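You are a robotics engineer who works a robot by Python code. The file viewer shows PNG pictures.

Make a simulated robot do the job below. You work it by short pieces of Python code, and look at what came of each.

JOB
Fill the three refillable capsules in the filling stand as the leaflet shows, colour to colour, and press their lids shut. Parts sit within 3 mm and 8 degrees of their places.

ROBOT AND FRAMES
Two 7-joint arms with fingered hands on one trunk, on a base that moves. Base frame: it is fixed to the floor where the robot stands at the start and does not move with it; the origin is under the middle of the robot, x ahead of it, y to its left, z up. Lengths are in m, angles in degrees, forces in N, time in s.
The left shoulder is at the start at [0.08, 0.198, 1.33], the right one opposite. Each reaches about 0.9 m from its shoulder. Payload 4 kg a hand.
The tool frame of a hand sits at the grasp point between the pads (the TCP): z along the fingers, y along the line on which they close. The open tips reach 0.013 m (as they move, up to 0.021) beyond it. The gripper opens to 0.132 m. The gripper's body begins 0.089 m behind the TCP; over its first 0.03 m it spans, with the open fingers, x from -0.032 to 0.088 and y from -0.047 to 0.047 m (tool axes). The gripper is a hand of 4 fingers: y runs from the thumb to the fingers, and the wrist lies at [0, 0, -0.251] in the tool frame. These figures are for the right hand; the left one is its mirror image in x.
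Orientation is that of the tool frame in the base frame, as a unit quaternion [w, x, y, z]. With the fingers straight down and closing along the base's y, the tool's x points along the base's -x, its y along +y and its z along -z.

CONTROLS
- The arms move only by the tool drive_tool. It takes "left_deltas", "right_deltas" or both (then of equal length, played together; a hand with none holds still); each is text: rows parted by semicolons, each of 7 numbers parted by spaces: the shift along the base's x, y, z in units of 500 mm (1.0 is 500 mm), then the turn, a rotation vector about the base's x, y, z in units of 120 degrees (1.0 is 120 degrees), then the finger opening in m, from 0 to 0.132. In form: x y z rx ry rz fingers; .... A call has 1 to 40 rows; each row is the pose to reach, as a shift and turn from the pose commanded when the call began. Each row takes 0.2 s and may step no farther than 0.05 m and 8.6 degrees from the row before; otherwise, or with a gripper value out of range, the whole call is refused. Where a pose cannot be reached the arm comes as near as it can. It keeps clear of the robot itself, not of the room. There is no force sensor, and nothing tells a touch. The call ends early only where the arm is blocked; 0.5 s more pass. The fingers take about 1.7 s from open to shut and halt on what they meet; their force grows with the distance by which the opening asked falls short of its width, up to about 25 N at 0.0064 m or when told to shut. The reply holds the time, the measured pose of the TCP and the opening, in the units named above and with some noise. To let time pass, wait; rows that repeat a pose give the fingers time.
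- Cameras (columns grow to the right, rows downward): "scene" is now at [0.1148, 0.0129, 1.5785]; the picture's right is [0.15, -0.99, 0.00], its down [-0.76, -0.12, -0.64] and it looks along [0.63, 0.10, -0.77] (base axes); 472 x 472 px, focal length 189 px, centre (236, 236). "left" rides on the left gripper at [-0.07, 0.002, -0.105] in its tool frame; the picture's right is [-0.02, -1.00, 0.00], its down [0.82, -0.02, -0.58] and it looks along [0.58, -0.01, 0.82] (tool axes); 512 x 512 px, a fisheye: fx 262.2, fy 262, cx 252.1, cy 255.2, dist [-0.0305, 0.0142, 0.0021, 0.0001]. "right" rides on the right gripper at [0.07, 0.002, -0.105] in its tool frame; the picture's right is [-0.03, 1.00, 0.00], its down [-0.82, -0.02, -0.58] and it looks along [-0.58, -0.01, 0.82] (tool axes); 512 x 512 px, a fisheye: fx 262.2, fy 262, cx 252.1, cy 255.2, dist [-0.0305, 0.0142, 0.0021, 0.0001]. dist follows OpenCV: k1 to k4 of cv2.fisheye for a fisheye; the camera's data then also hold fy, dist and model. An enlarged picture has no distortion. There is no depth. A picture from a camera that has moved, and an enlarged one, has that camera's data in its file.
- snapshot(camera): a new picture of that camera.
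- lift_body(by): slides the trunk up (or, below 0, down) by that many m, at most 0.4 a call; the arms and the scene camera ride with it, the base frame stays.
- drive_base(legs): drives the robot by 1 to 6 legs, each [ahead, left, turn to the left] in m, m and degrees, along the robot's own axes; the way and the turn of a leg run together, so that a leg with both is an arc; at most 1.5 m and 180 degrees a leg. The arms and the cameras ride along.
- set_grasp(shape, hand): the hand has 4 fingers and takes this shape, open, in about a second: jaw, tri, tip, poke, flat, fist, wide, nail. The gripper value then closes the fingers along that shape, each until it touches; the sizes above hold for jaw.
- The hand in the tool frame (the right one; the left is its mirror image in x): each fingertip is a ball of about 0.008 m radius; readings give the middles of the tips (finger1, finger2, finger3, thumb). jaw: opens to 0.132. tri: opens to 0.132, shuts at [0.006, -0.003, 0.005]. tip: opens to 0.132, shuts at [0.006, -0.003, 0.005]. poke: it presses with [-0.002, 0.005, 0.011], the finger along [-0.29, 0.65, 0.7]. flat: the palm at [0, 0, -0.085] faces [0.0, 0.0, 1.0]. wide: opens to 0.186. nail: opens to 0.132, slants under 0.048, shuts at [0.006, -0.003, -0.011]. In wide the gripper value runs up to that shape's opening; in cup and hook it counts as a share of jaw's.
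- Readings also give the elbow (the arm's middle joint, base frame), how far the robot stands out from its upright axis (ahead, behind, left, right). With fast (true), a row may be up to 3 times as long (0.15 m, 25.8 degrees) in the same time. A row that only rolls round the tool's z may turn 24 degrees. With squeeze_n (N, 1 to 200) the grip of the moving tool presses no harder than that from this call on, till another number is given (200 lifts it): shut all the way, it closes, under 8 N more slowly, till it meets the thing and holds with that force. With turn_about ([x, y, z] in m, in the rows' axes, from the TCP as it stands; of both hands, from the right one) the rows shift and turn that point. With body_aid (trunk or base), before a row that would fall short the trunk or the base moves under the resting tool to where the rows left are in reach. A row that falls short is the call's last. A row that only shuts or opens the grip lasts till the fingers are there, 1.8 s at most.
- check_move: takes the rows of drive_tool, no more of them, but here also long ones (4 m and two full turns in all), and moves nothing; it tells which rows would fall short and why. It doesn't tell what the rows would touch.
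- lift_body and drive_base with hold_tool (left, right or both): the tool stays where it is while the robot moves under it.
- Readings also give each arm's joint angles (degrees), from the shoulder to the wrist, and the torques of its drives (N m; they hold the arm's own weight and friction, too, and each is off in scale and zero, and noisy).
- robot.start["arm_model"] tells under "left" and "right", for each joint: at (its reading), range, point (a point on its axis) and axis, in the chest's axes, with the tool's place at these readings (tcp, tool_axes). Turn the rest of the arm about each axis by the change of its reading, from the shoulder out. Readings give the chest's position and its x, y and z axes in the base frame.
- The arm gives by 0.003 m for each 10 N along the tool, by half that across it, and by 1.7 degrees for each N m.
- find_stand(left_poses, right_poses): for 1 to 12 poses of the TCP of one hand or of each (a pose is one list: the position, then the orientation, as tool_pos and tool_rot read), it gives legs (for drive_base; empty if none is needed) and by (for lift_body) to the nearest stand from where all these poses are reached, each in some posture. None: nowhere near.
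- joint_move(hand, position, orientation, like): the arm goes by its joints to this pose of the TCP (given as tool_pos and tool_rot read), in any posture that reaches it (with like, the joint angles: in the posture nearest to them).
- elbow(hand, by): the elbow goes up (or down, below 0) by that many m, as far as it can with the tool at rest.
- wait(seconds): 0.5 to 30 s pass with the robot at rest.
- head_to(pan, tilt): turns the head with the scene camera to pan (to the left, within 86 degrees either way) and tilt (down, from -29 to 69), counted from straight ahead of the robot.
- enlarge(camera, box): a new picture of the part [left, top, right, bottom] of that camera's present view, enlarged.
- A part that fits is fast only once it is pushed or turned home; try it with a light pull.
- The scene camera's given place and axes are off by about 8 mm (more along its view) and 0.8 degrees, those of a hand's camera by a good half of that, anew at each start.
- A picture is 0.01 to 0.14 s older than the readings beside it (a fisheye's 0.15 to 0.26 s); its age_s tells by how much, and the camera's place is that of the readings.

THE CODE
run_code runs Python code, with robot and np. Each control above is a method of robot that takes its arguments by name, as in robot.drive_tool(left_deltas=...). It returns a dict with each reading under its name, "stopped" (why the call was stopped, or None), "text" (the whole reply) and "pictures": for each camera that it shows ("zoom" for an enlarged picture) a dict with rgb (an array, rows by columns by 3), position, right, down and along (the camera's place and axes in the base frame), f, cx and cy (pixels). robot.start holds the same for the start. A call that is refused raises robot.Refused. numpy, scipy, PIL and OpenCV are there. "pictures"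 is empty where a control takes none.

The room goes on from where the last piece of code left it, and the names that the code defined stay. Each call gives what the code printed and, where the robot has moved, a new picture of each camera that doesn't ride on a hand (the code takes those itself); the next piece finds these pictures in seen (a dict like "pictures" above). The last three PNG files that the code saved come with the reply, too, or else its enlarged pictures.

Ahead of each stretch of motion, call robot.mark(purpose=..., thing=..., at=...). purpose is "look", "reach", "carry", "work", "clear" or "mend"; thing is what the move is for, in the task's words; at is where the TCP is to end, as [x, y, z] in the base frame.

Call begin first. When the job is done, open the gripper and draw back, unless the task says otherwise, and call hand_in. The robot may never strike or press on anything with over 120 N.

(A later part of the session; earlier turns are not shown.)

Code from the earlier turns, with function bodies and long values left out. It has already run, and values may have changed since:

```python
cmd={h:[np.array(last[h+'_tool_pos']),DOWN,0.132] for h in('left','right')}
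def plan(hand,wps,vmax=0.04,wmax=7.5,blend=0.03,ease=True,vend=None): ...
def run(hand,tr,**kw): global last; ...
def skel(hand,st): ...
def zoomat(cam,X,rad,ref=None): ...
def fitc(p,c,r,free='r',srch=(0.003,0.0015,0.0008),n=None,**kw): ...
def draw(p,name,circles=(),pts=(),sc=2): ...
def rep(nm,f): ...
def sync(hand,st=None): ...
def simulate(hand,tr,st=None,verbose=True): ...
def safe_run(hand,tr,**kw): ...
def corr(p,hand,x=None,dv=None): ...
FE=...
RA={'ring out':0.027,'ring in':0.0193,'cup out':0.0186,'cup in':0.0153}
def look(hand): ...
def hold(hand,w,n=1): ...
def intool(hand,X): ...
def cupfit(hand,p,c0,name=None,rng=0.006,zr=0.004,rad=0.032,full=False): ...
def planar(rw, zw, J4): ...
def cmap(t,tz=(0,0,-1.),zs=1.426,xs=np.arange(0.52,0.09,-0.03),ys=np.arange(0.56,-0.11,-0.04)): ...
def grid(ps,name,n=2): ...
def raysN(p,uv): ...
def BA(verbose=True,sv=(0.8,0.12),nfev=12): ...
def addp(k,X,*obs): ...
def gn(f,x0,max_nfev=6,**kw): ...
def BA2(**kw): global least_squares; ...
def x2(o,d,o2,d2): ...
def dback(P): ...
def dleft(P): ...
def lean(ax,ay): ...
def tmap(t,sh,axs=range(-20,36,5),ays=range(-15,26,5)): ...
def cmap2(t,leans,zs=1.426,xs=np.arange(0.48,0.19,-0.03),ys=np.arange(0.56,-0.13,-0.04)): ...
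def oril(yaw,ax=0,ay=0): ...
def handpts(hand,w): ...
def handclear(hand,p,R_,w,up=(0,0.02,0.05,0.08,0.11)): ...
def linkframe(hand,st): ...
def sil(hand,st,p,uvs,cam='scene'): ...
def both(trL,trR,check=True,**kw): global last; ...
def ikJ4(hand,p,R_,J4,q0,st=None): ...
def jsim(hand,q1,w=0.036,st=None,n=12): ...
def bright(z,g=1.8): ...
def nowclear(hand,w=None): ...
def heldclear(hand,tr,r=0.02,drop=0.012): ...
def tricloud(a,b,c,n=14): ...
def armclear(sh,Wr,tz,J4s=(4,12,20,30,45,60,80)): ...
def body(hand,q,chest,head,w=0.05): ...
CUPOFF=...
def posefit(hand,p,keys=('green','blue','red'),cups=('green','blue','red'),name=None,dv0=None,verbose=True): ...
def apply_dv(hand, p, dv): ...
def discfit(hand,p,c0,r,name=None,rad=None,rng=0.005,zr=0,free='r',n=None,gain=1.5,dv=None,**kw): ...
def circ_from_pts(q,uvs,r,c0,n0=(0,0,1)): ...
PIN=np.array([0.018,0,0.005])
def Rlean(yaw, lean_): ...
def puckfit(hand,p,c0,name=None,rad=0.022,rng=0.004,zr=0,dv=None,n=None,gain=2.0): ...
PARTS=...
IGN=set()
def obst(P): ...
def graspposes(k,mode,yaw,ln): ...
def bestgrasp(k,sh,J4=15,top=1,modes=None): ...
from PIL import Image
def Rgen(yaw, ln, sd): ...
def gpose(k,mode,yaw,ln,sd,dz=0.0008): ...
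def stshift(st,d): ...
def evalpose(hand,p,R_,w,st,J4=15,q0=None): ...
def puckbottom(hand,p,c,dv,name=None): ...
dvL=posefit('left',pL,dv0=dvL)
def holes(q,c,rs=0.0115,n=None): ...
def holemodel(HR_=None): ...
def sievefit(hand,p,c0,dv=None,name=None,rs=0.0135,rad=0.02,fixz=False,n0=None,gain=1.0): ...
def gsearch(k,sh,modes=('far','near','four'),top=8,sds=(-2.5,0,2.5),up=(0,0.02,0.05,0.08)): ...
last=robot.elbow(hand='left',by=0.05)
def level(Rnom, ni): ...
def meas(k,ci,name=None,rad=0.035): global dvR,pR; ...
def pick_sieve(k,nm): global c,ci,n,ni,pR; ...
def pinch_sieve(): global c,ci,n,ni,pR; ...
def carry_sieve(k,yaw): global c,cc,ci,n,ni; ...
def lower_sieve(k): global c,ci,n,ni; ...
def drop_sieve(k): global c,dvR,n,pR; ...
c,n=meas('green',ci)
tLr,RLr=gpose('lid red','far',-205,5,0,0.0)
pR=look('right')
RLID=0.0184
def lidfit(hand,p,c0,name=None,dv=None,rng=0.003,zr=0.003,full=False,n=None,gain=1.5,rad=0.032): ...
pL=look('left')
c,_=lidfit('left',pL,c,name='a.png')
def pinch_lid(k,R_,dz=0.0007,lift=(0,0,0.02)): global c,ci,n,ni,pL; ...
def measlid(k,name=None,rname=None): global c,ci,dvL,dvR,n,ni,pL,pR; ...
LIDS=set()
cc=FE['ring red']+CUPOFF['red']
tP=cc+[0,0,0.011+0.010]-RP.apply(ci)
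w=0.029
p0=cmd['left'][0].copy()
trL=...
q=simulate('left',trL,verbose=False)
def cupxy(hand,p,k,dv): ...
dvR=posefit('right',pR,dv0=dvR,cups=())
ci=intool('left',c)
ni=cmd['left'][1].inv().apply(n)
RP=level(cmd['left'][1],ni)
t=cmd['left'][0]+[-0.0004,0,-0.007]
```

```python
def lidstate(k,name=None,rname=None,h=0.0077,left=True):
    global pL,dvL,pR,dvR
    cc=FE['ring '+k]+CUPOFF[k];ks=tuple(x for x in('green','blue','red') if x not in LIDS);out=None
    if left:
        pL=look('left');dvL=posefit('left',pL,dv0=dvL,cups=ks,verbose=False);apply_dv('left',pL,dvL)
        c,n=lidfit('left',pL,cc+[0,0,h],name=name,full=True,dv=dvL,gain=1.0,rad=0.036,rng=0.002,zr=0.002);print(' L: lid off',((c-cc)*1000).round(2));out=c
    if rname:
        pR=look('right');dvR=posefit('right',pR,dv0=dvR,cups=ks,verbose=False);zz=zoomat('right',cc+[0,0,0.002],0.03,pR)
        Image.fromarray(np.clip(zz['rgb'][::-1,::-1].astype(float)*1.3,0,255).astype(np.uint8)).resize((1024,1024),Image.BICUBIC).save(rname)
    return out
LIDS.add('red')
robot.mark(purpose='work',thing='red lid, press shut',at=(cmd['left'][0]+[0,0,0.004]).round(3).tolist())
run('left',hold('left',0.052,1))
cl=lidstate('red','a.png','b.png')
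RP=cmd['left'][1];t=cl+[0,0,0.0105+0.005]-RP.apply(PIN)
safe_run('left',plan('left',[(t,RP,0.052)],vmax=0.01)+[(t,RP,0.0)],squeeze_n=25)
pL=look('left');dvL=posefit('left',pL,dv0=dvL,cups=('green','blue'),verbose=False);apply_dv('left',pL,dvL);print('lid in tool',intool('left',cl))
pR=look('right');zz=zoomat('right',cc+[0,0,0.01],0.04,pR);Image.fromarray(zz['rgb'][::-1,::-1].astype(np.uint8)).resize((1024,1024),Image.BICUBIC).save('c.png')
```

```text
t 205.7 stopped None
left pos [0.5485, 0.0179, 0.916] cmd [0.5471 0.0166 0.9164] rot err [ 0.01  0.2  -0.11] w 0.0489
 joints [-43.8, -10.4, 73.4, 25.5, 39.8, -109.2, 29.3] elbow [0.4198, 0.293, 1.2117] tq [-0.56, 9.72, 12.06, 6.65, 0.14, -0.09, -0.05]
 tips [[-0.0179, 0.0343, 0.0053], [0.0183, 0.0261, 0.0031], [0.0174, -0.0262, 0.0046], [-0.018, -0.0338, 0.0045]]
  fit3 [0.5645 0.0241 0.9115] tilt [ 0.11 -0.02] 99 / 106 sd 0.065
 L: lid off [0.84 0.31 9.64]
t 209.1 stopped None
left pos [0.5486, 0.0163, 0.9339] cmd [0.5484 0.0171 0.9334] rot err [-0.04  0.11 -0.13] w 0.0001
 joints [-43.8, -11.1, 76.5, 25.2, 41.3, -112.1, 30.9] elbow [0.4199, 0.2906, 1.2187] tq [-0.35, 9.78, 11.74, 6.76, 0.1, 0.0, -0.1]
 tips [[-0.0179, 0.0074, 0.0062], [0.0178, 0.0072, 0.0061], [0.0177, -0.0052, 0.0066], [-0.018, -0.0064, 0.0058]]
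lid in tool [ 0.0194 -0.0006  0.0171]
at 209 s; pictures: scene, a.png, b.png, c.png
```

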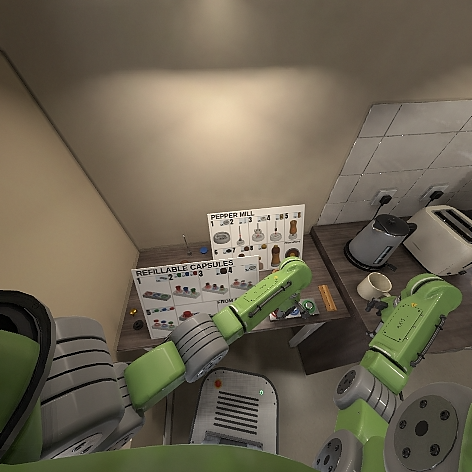

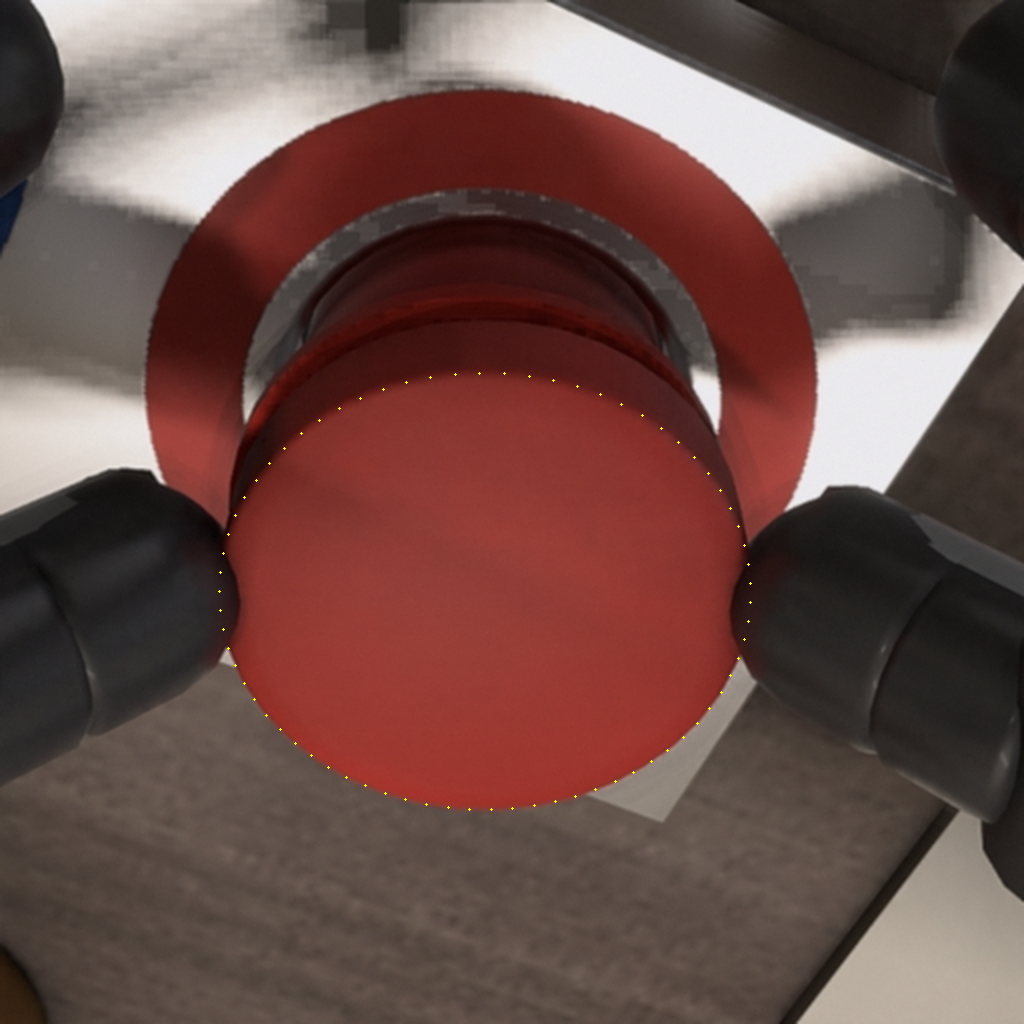

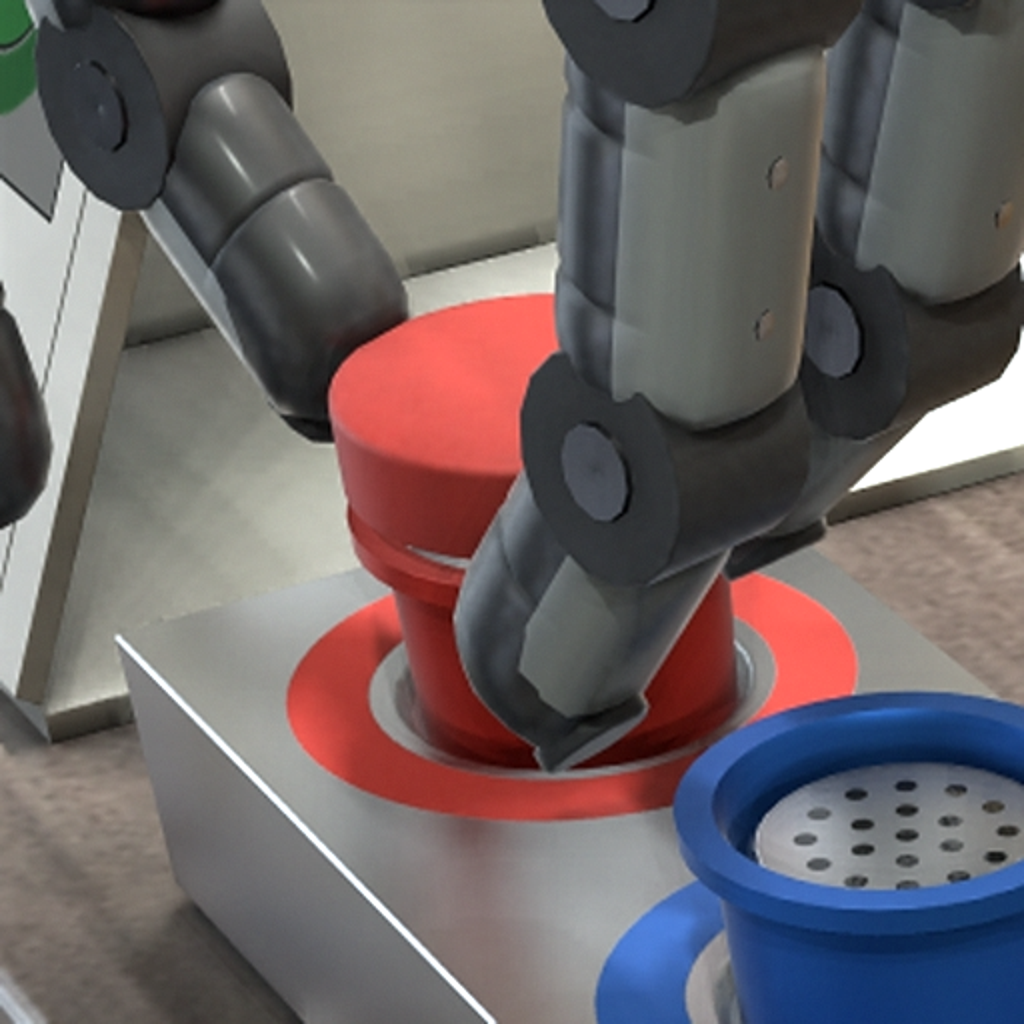

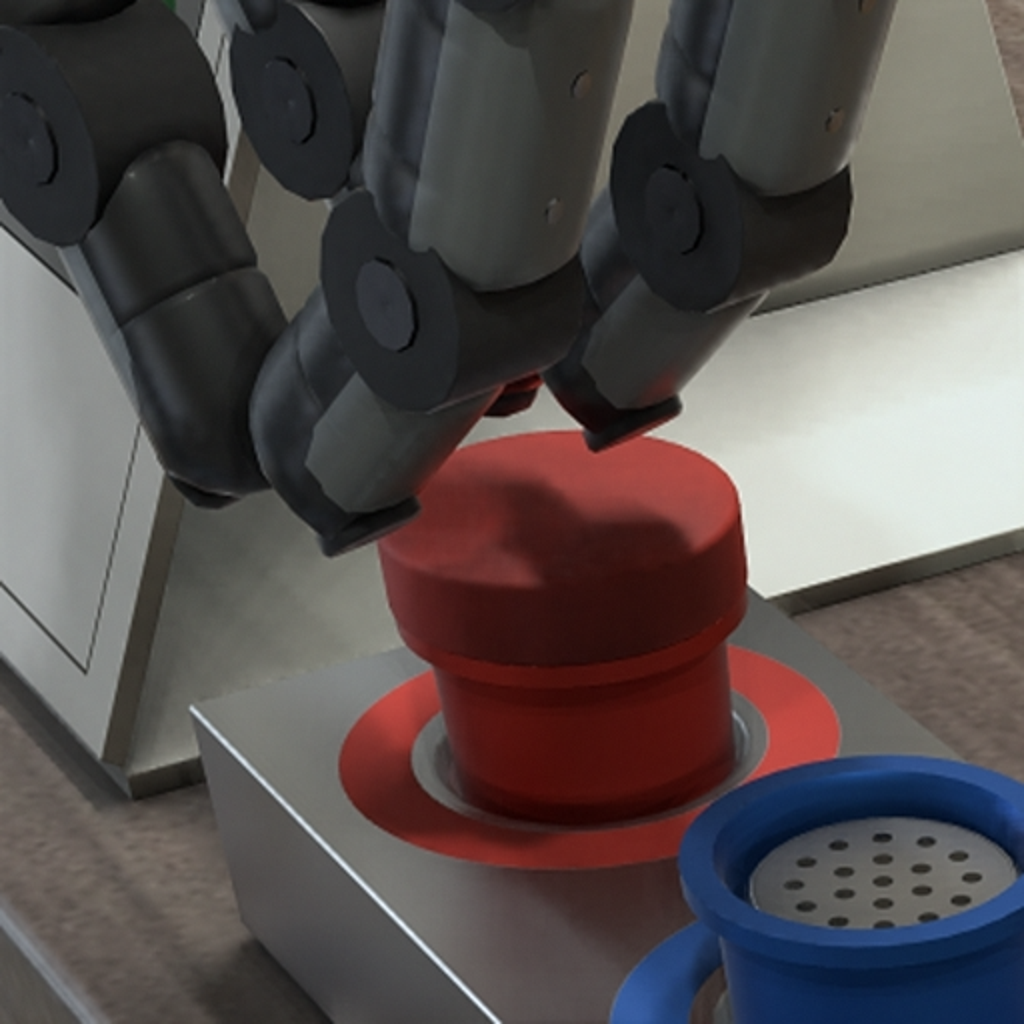

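```python
dvR=posefit('right',pR,dv0=dvR,cups=('green','blue'),verbose=True)
c,n=lidfit('right',pR,cc+[0,0,0.0077],name='a.png',dv=dvR,rng=0.002,zr=0,gain=1.3)
q=corr(zoomat('right',cc,0.028,pR),'right',dv=dvR);g=fitc(q,cc+[0,0,0.0077],RLID,free='',srch=(0.001,0.0006),thr=1.0);rep('R',g);print((g[0]-cc)*1000)
draw(bright(q,1.6),'a.png',[(g[0],RLID),(cc,RA['cup out']),(cc-[0,0,0.002],RA['cup out'])])
c,n=lidfit('left',pL,cc+[0,0,0.0077],name='b.png',full=True,dv=dvL,gain=1.3,rad=0.036,rng=0.002,zr=0.002);print((c-cc)*1000)
```

```text
pose dv [ 0.49  1.36 -0.73 -0.1   0.01 -0.01] [('green', 'ring out', 122), ('green', 'ring in', 48), ('green', 'cup', 116), ('blue', 'ring out', 66), ('blue', 'ring in', 31), ('blue', 'cup', 87), ('red', 'ring out', 86), ('red', 'ring in', 58)] inl 0.99 sd 0.097
 lid [0.5625 0.0212 0.9104] r 0.01840 71 sd 0.171
R [0.5635 0.0234 0.9095] r 0.01840 60 sd 0.155
[-0.1095 -0.3594  7.7   ]
  fit3 [0.5644 0.0235 0.9065] tilt [ 0.08 -0.45] 51 / 72 sd 0.128
[ 0.8186 -0.2204  4.6363]
at 209 s; pictures: a.png, b.png
```

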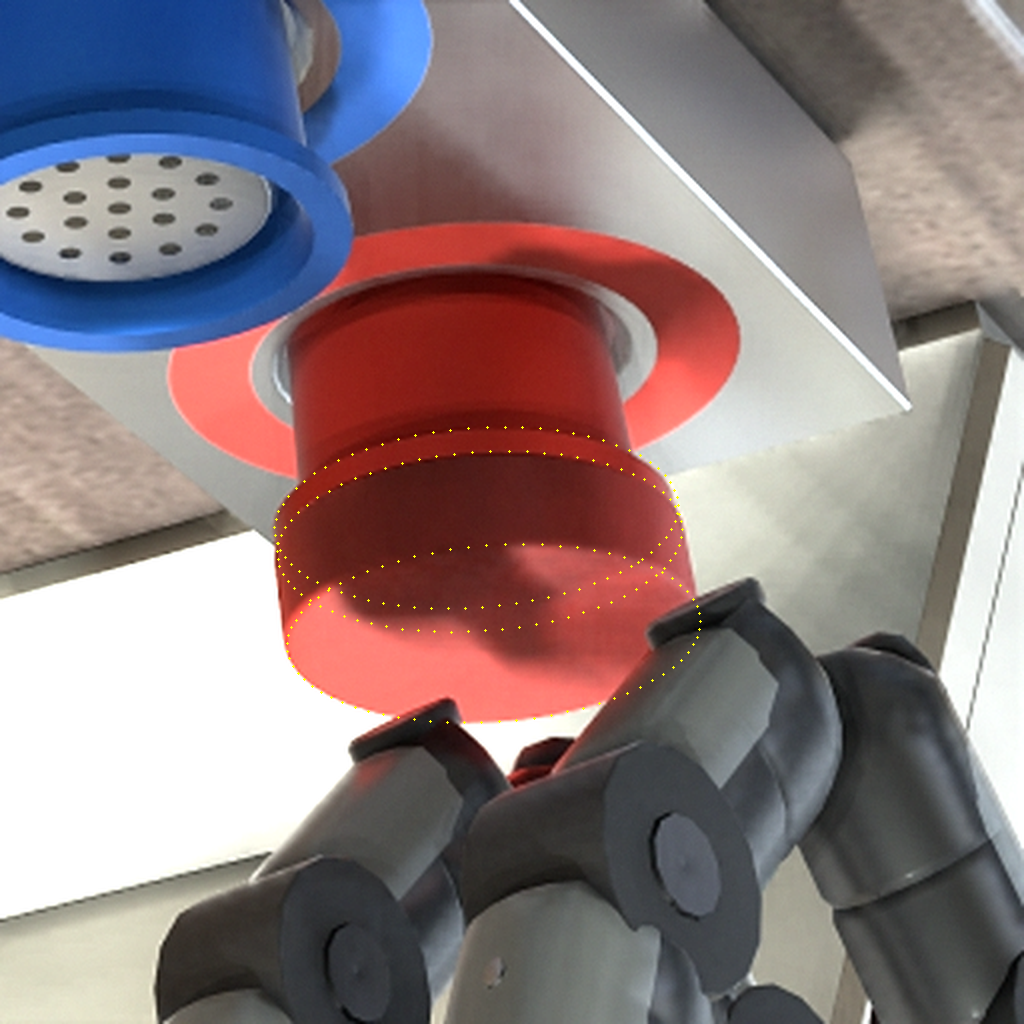

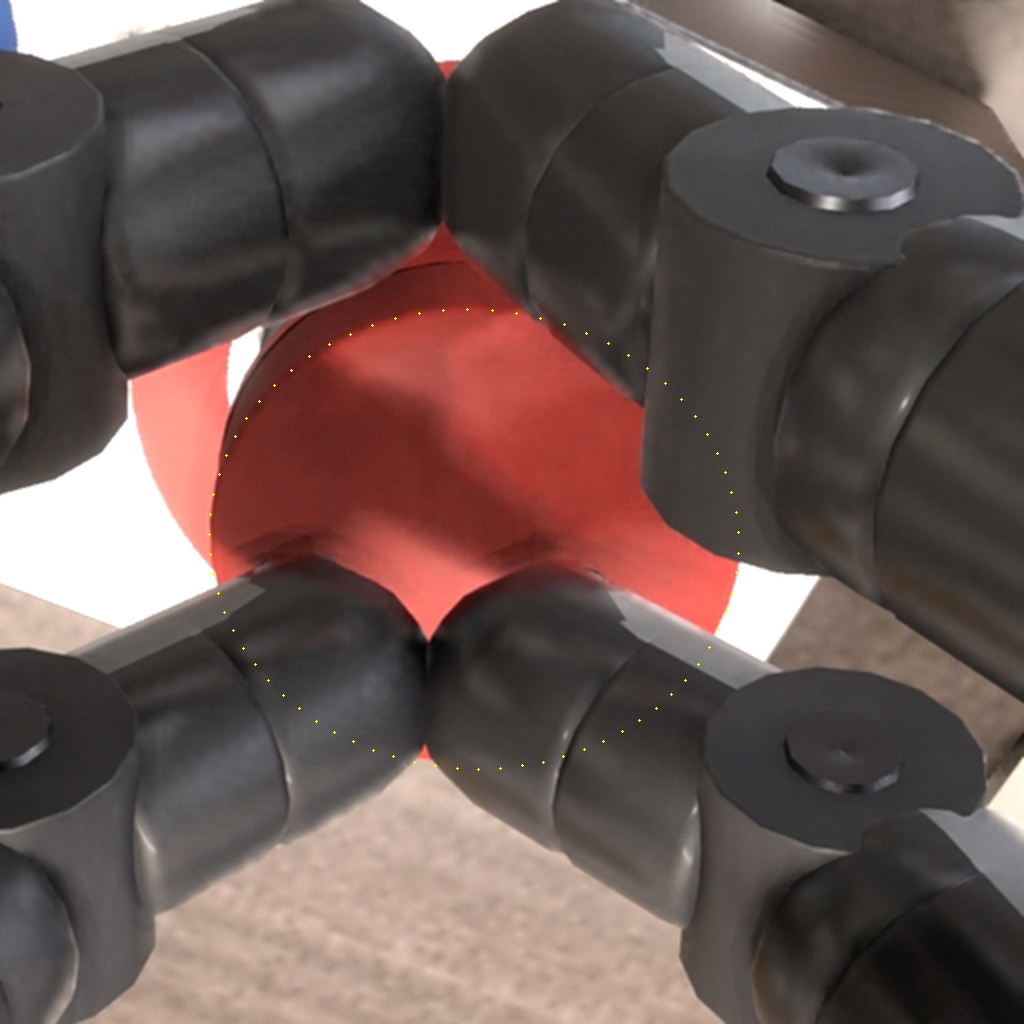

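```python
def force(hand,tq0,st=None):
    st=st or last;P,A=skel(hand,st);J=np.array([np.cross(A[i],P[7]-P[i]) for i in range(7)]);d=np.array(st[hand+'_joint torques'])-tq0
    Fz=-(J[1:4,2]@d[1:4])/(J[1:4,2]@J[1:4,2]);F=-np.linalg.lstsq(J[:5],d[:5],rcond=0.05)[0]
    print('  force up %.1f'%Fz,'3d',F.round(1));return Fz
def sideview(k,name):
    global pR
    cc=FE['ring '+k]+CUPOFF[k];pR=look('right');zz=zoomat('right',cc+[0,0,0.006],0.036,pR)
    Image.fromarray(np.clip(zz['rgb'][::-1,::-1].astype(float)*1.3,0,255).astype(np.uint8)).resize((1024,1024),Image.BICUBIC).save(name)
tq0=np.array(last['left_joint torques']);RP=cmd['left'][1]
top=cc+[0,0,0.0077];tc=top+[0,0,0.0105]-RP.apply([0.018,0.0005,0.006]);print((tc-cmd['left'][0])*1000)
safe_run('left',plan('left',[(tc,RP,0.0),(tc-[0,0,0.009],RP,0.0)],vmax=0.003,blend=0));force('left',tq0)
sideview('red','a.png')
```

```text
[-0.8574  0.7675 -2.6628]
t 210.7 stopped None
left pos [0.5479, 0.0162, 0.9255] cmd [0.5474 0.0176 0.9186] rot err [ 1.23 -0.1   0.06] w 0.0001
 joints [-43.9, -10.8, 75.1, 25.4, 40.3, -110.4, 30.1] elbow [0.4225, 0.2909, 1.216] tq [-0.2, 7.72, 8.61, 4.27, -0.33, 0.07, -0.1]
 tips [[-0.0177, 0.0064, 0.0052], [0.0183, 0.007, 0.0045], [0.0184, -0.003, 0.0048], [-0.0181, -0.0028, 0.0051]]
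  force up 6.2 3d [-2.3  3.4  9.9]
at 211 s; pictures: scene, a.png
```

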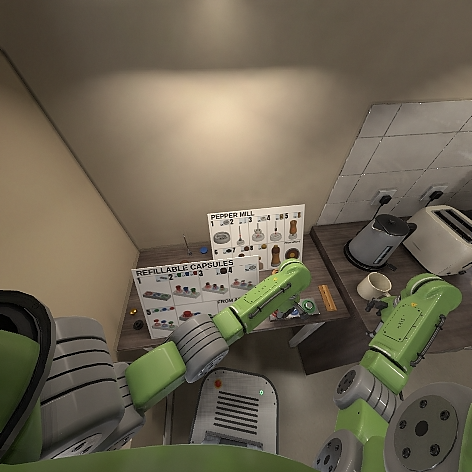

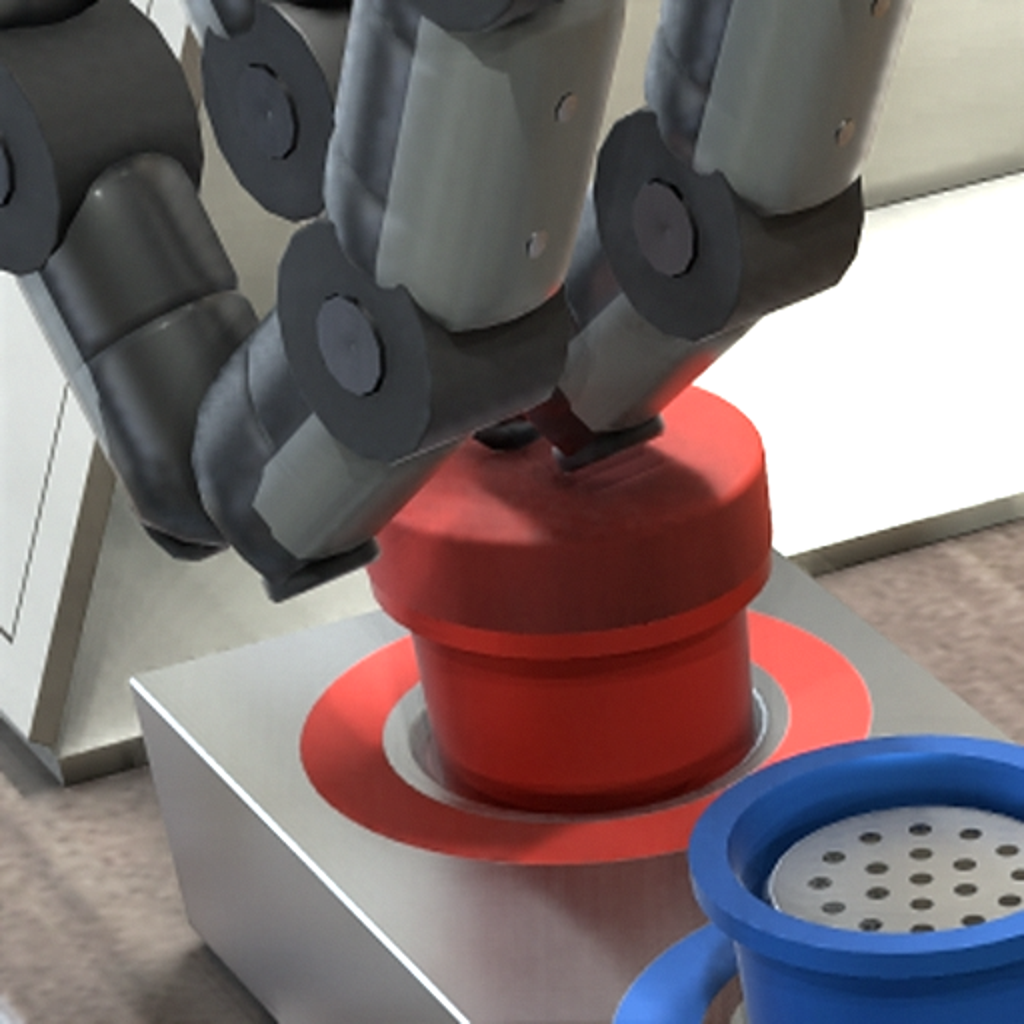

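```python
t=cmd['left'][0]-[0,0,0.007]
safe_run('left',plan('left',[(t,RP,0.0)],vmax=0.0035));force('left',tq0)
sideview('red','a.png')
dvR=posefit('right',pR,dv0=dvR,cups=('green','blue'),verbose=False)
q=corr(zoomat('right',cc,0.028,pR),'right',dv=dvR)
draw(bright(q,1.6),'b.png',[(cc+[0,0,0.0077],RLID),(cc,RA['cup out']),(cc-[0,0,0.002],RA['cup out'])])
```

```text
t 211.6 stopped None
left pos [0.5473, 0.0155, 0.9249] cmd [0.5474 0.0176 0.9116] rot err [ 1.22 -0.57  0.3 ] w 0.0001
 joints [-44.1, -10.6, 74.6, 25.5, 39.7, -109.9, 30.0] elbow [0.4208, 0.2916, 1.2148] tq [0.51, 3.97, 4.09, 1.69, -0.56, 0.31, -0.19]
 tips [[-0.0177, 0.0064, 0.0052], [0.018, 0.0059, 0.0042], [0.0181, -0.0032, 0.0035], [-0.0181, -0.0028, 0.0051]]
  force up 15.3 3d [-4.5  5.1 21.3]
at 212 s; pictures: scene, a.png, b.png
```

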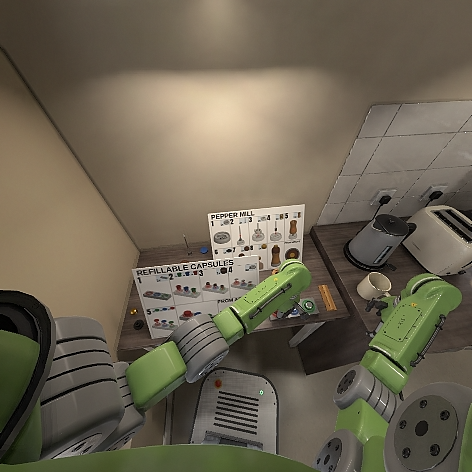

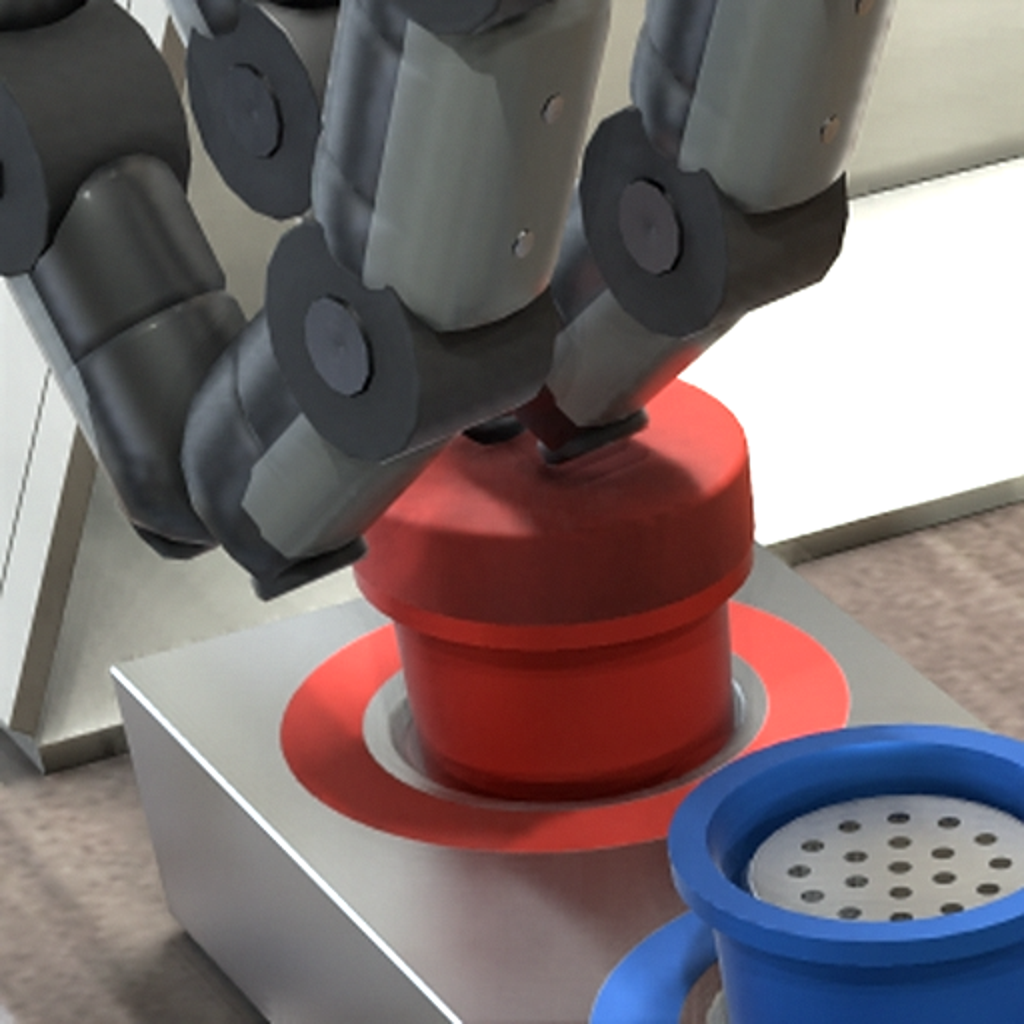

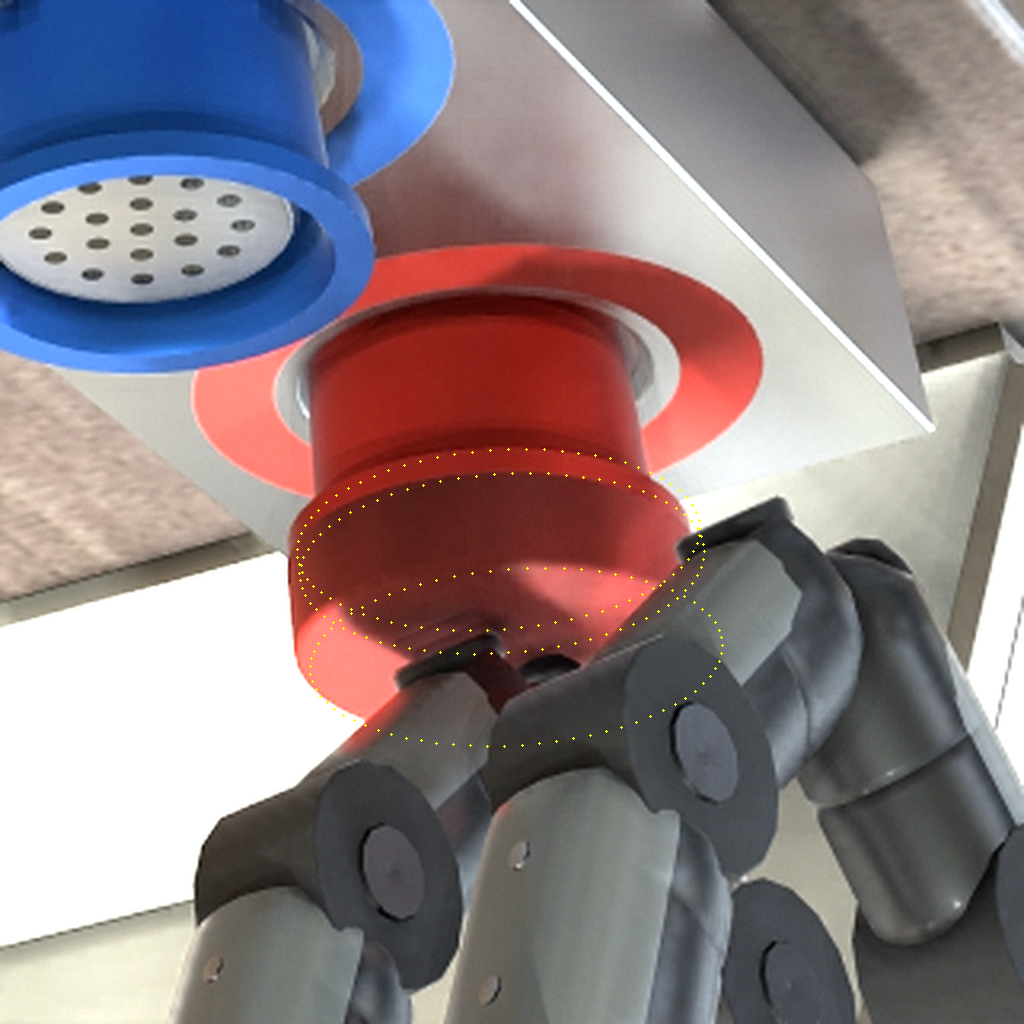

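```python
p0=cmd['left'][0].copy()
tr=plan('left',[(p0+[0,0,0.018],RP,0.0)],vmax=0.008)+[(p0+[0,0,0.018],RP,0.048)]
safe_run('left',tr);force('left',tq0)
cl=lidstate('red','a.png','b.png')
q=corr(zoomat('right',cc,0.028,pR),'right',dv=dvR);g=fitc(q,cc+[0,0,0.0077],RLID,free='',srch=(0.001,0.0006),thr=1.0);rep('R',g);print((g[0]-cc)*1000)
draw(bright(q,1.6),'c.png',[(cc+[0,0,0.0077],RLID),(cc,RA['cup out']),(cc-[0,0,0.002],RA['cup out'])])
print(intool('left',cl))
```

```text
t 213.5 stopped None
left pos [0.5468, 0.0171, 0.9329] cmd [0.5474 0.0176 0.9296] rot err [1.51 0.3  0.16] w 0.0477
 joints [-43.8, -11.6, 76.8, 25.3, 41.2, -111.9, 30.8] elbow [0.4161, 0.2928, 1.2179] tq [-0.12, 10.34, 11.62, 6.49, 0.09, 0.02, -0.13]
 tips [[-0.0184, 0.0319, 0.0046], [0.0178, 0.032, 0.0048], [0.0173, -0.0323, 0.0053], [-0.0184, -0.0327, 0.0059]]
  force up -0.2 3d [-1.7  2.7  2.7]
  fit3 [0.5632 0.0229 0.9105] tilt [0.68 0.22] 112 / 116 sd 0.074
 L: lid off [-0.39 -0.9   8.69]
R [0.5636 0.0229 0.9095] r 0.01840 68 sd 0.172
[-0.0237 -0.8911  7.7   ]
[0.019  0.0021 0.0206]
at 214 s; pictures: scene, a.png, b.png, c.png
```

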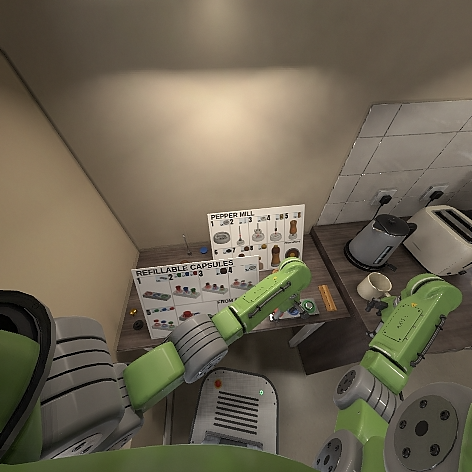

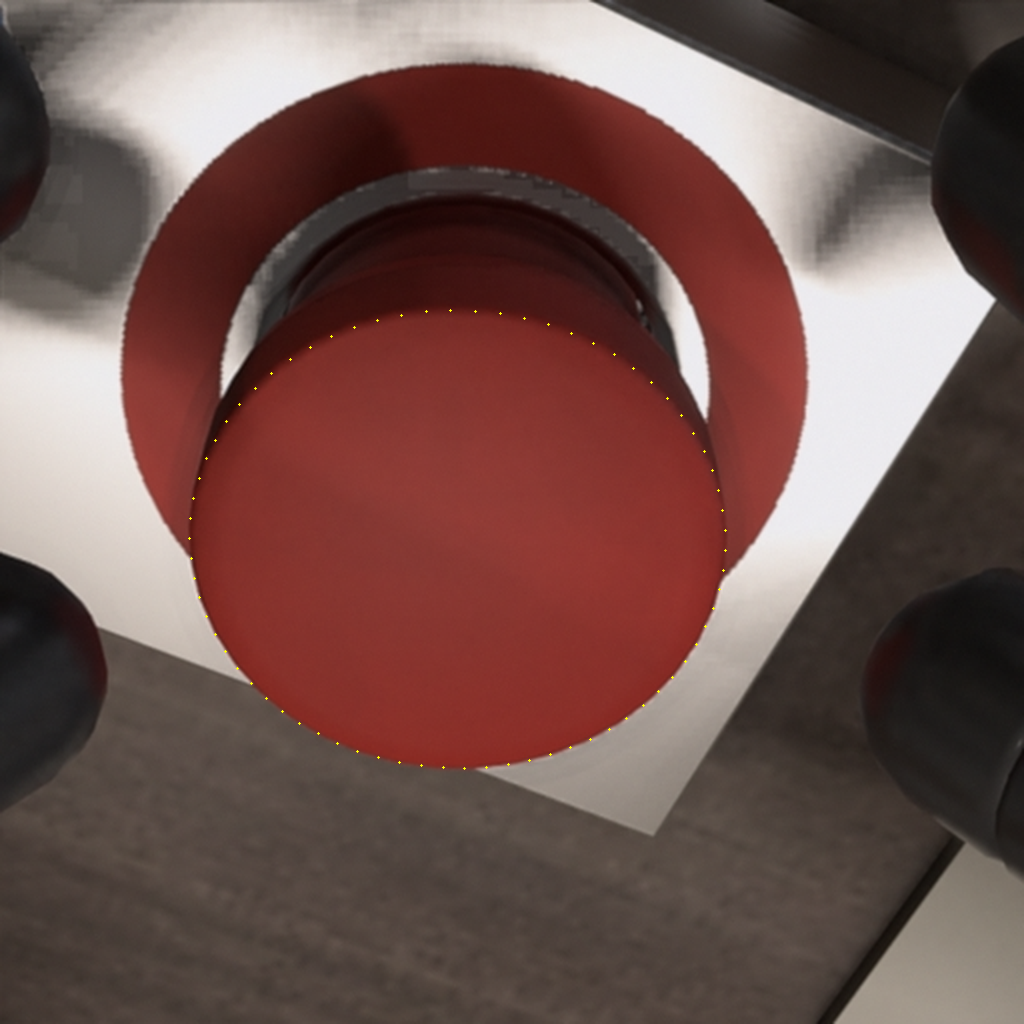

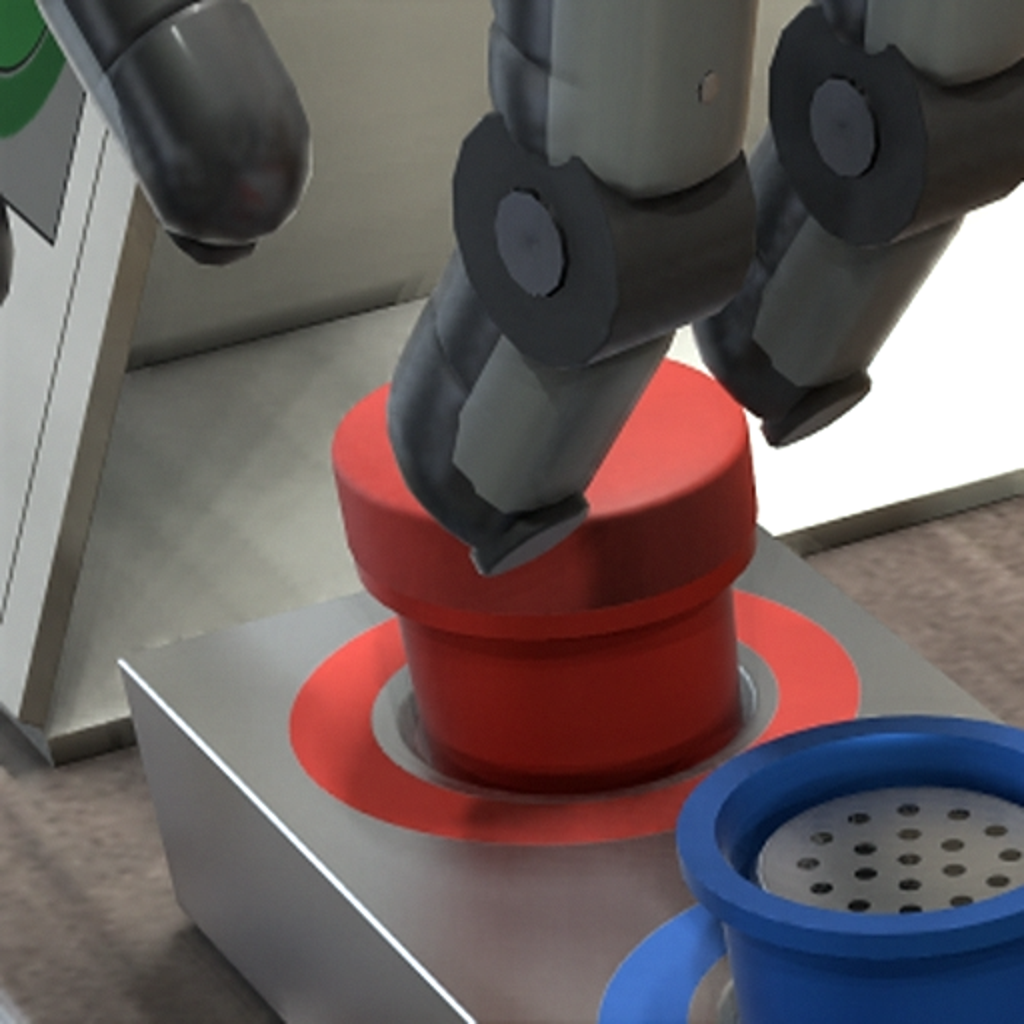

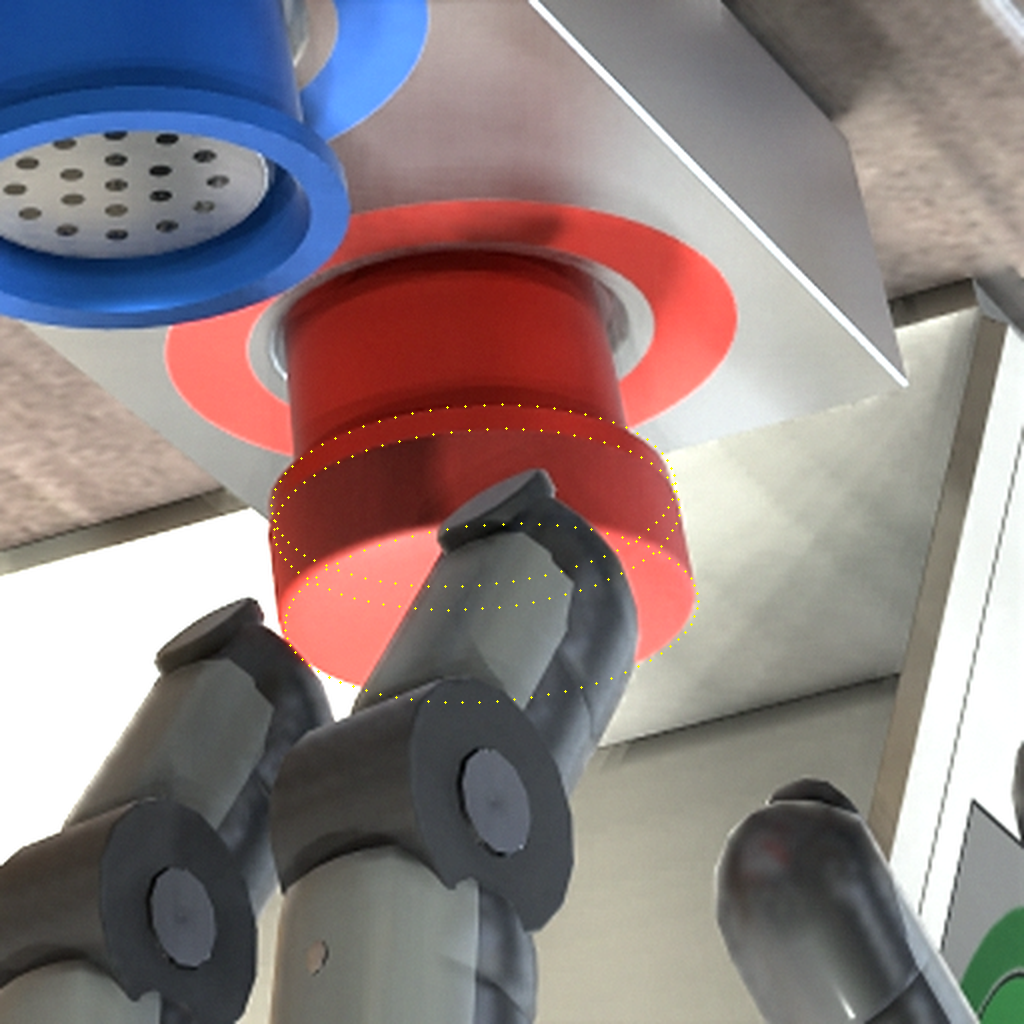

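```python
def pull_test(k,cl):
    global tq0
    R_=cmd['left'][1];cc=FE['ring '+k]+CUPOFF[k];top=np.r_[cl[:2],cc[2]+0.0078];t=top-R_.apply([0.018,0,0.004])
    robot.mark(purpose='work',thing='%s lid, light trial pull'%k,at=t.round(3).tolist())
    safe_run('left',plan('left',[(t,R_,0.048)],vmax=0.009)+[(t,R_,0.032)],squeeze_n=4)
    tq0=np.array(last['left_joint torques']);sideview(k,'a.png')
    run('left',[(t+[0,0,0.002],R_,0.032),(t+[0,0,0.0045],R_,0.032)]);force('left',tq0);sideview(k,'b.png')
    return t,R_
tT,RT=pull_test('red',cl)
pL=look('left');dvL=posefit('left',pL,dv0=dvL,cups=('green','blue'),verbose=False)
c,n=lidfit('left',pL,cc+[0,0,0.011],name='c.png',full=True,dv=dvL,gain=1.3,rad=0.036,rng=0.002,zr=0.004);print((c-cc)*1000)
```

```text
t 215.8 stopped None
left pos [0.5476, 0.0161, 0.9137] cmd [0.547  0.0159 0.9151] rot err [ 0.06  0.18 -0.01] w 0.0313
 joints [-43.8, -10.1, 73.4, 25.0, 39.7, -108.9, 29.1] elbow [0.4221, 0.2897, 1.2108] tq [-0.26, 10.12, 11.85, 6.86, 0.11, -0.01, -0.12]
 tips [[-0.0176, 0.0188, 0.004], [0.0177, 0.0243, 0.0053], [0.0178, -0.0251, 0.0048], [-0.0182, -0.0208, 0.0036]]
t 216.7 stopped None
left pos [0.5469, 0.015, 0.9194] cmd [0.547  0.0159 0.9196] rot err [ 0.06  0.18 -0.12] w 0.0323
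 joints [-43.8, -10.4, 74.3, 25.0, 40.1, -109.7, 29.6] elbow [0.4239, 0.2905, 1.2134] tq [-0.21, 10.56, 11.69, 6.47, 0.1, 0.04, -0.12]
 tips [[-0.0179, 0.0231, 0.0053], [0.018, 0.0248, 0.0054], [0.0179, -0.0251, 0.006], [-0.0177, -0.0235, 0.0055]]
  force up -0.0 3d [-1.3  2.4  2.5]
  fit3 [0.5631 0.023  0.9136] tilt [-0.41  0.09] 99 / 107 sd 0.074
[-0.5211 -0.7989 11.7252]
at 217 s; pictures: scene, a.png, b.png, c.png
```

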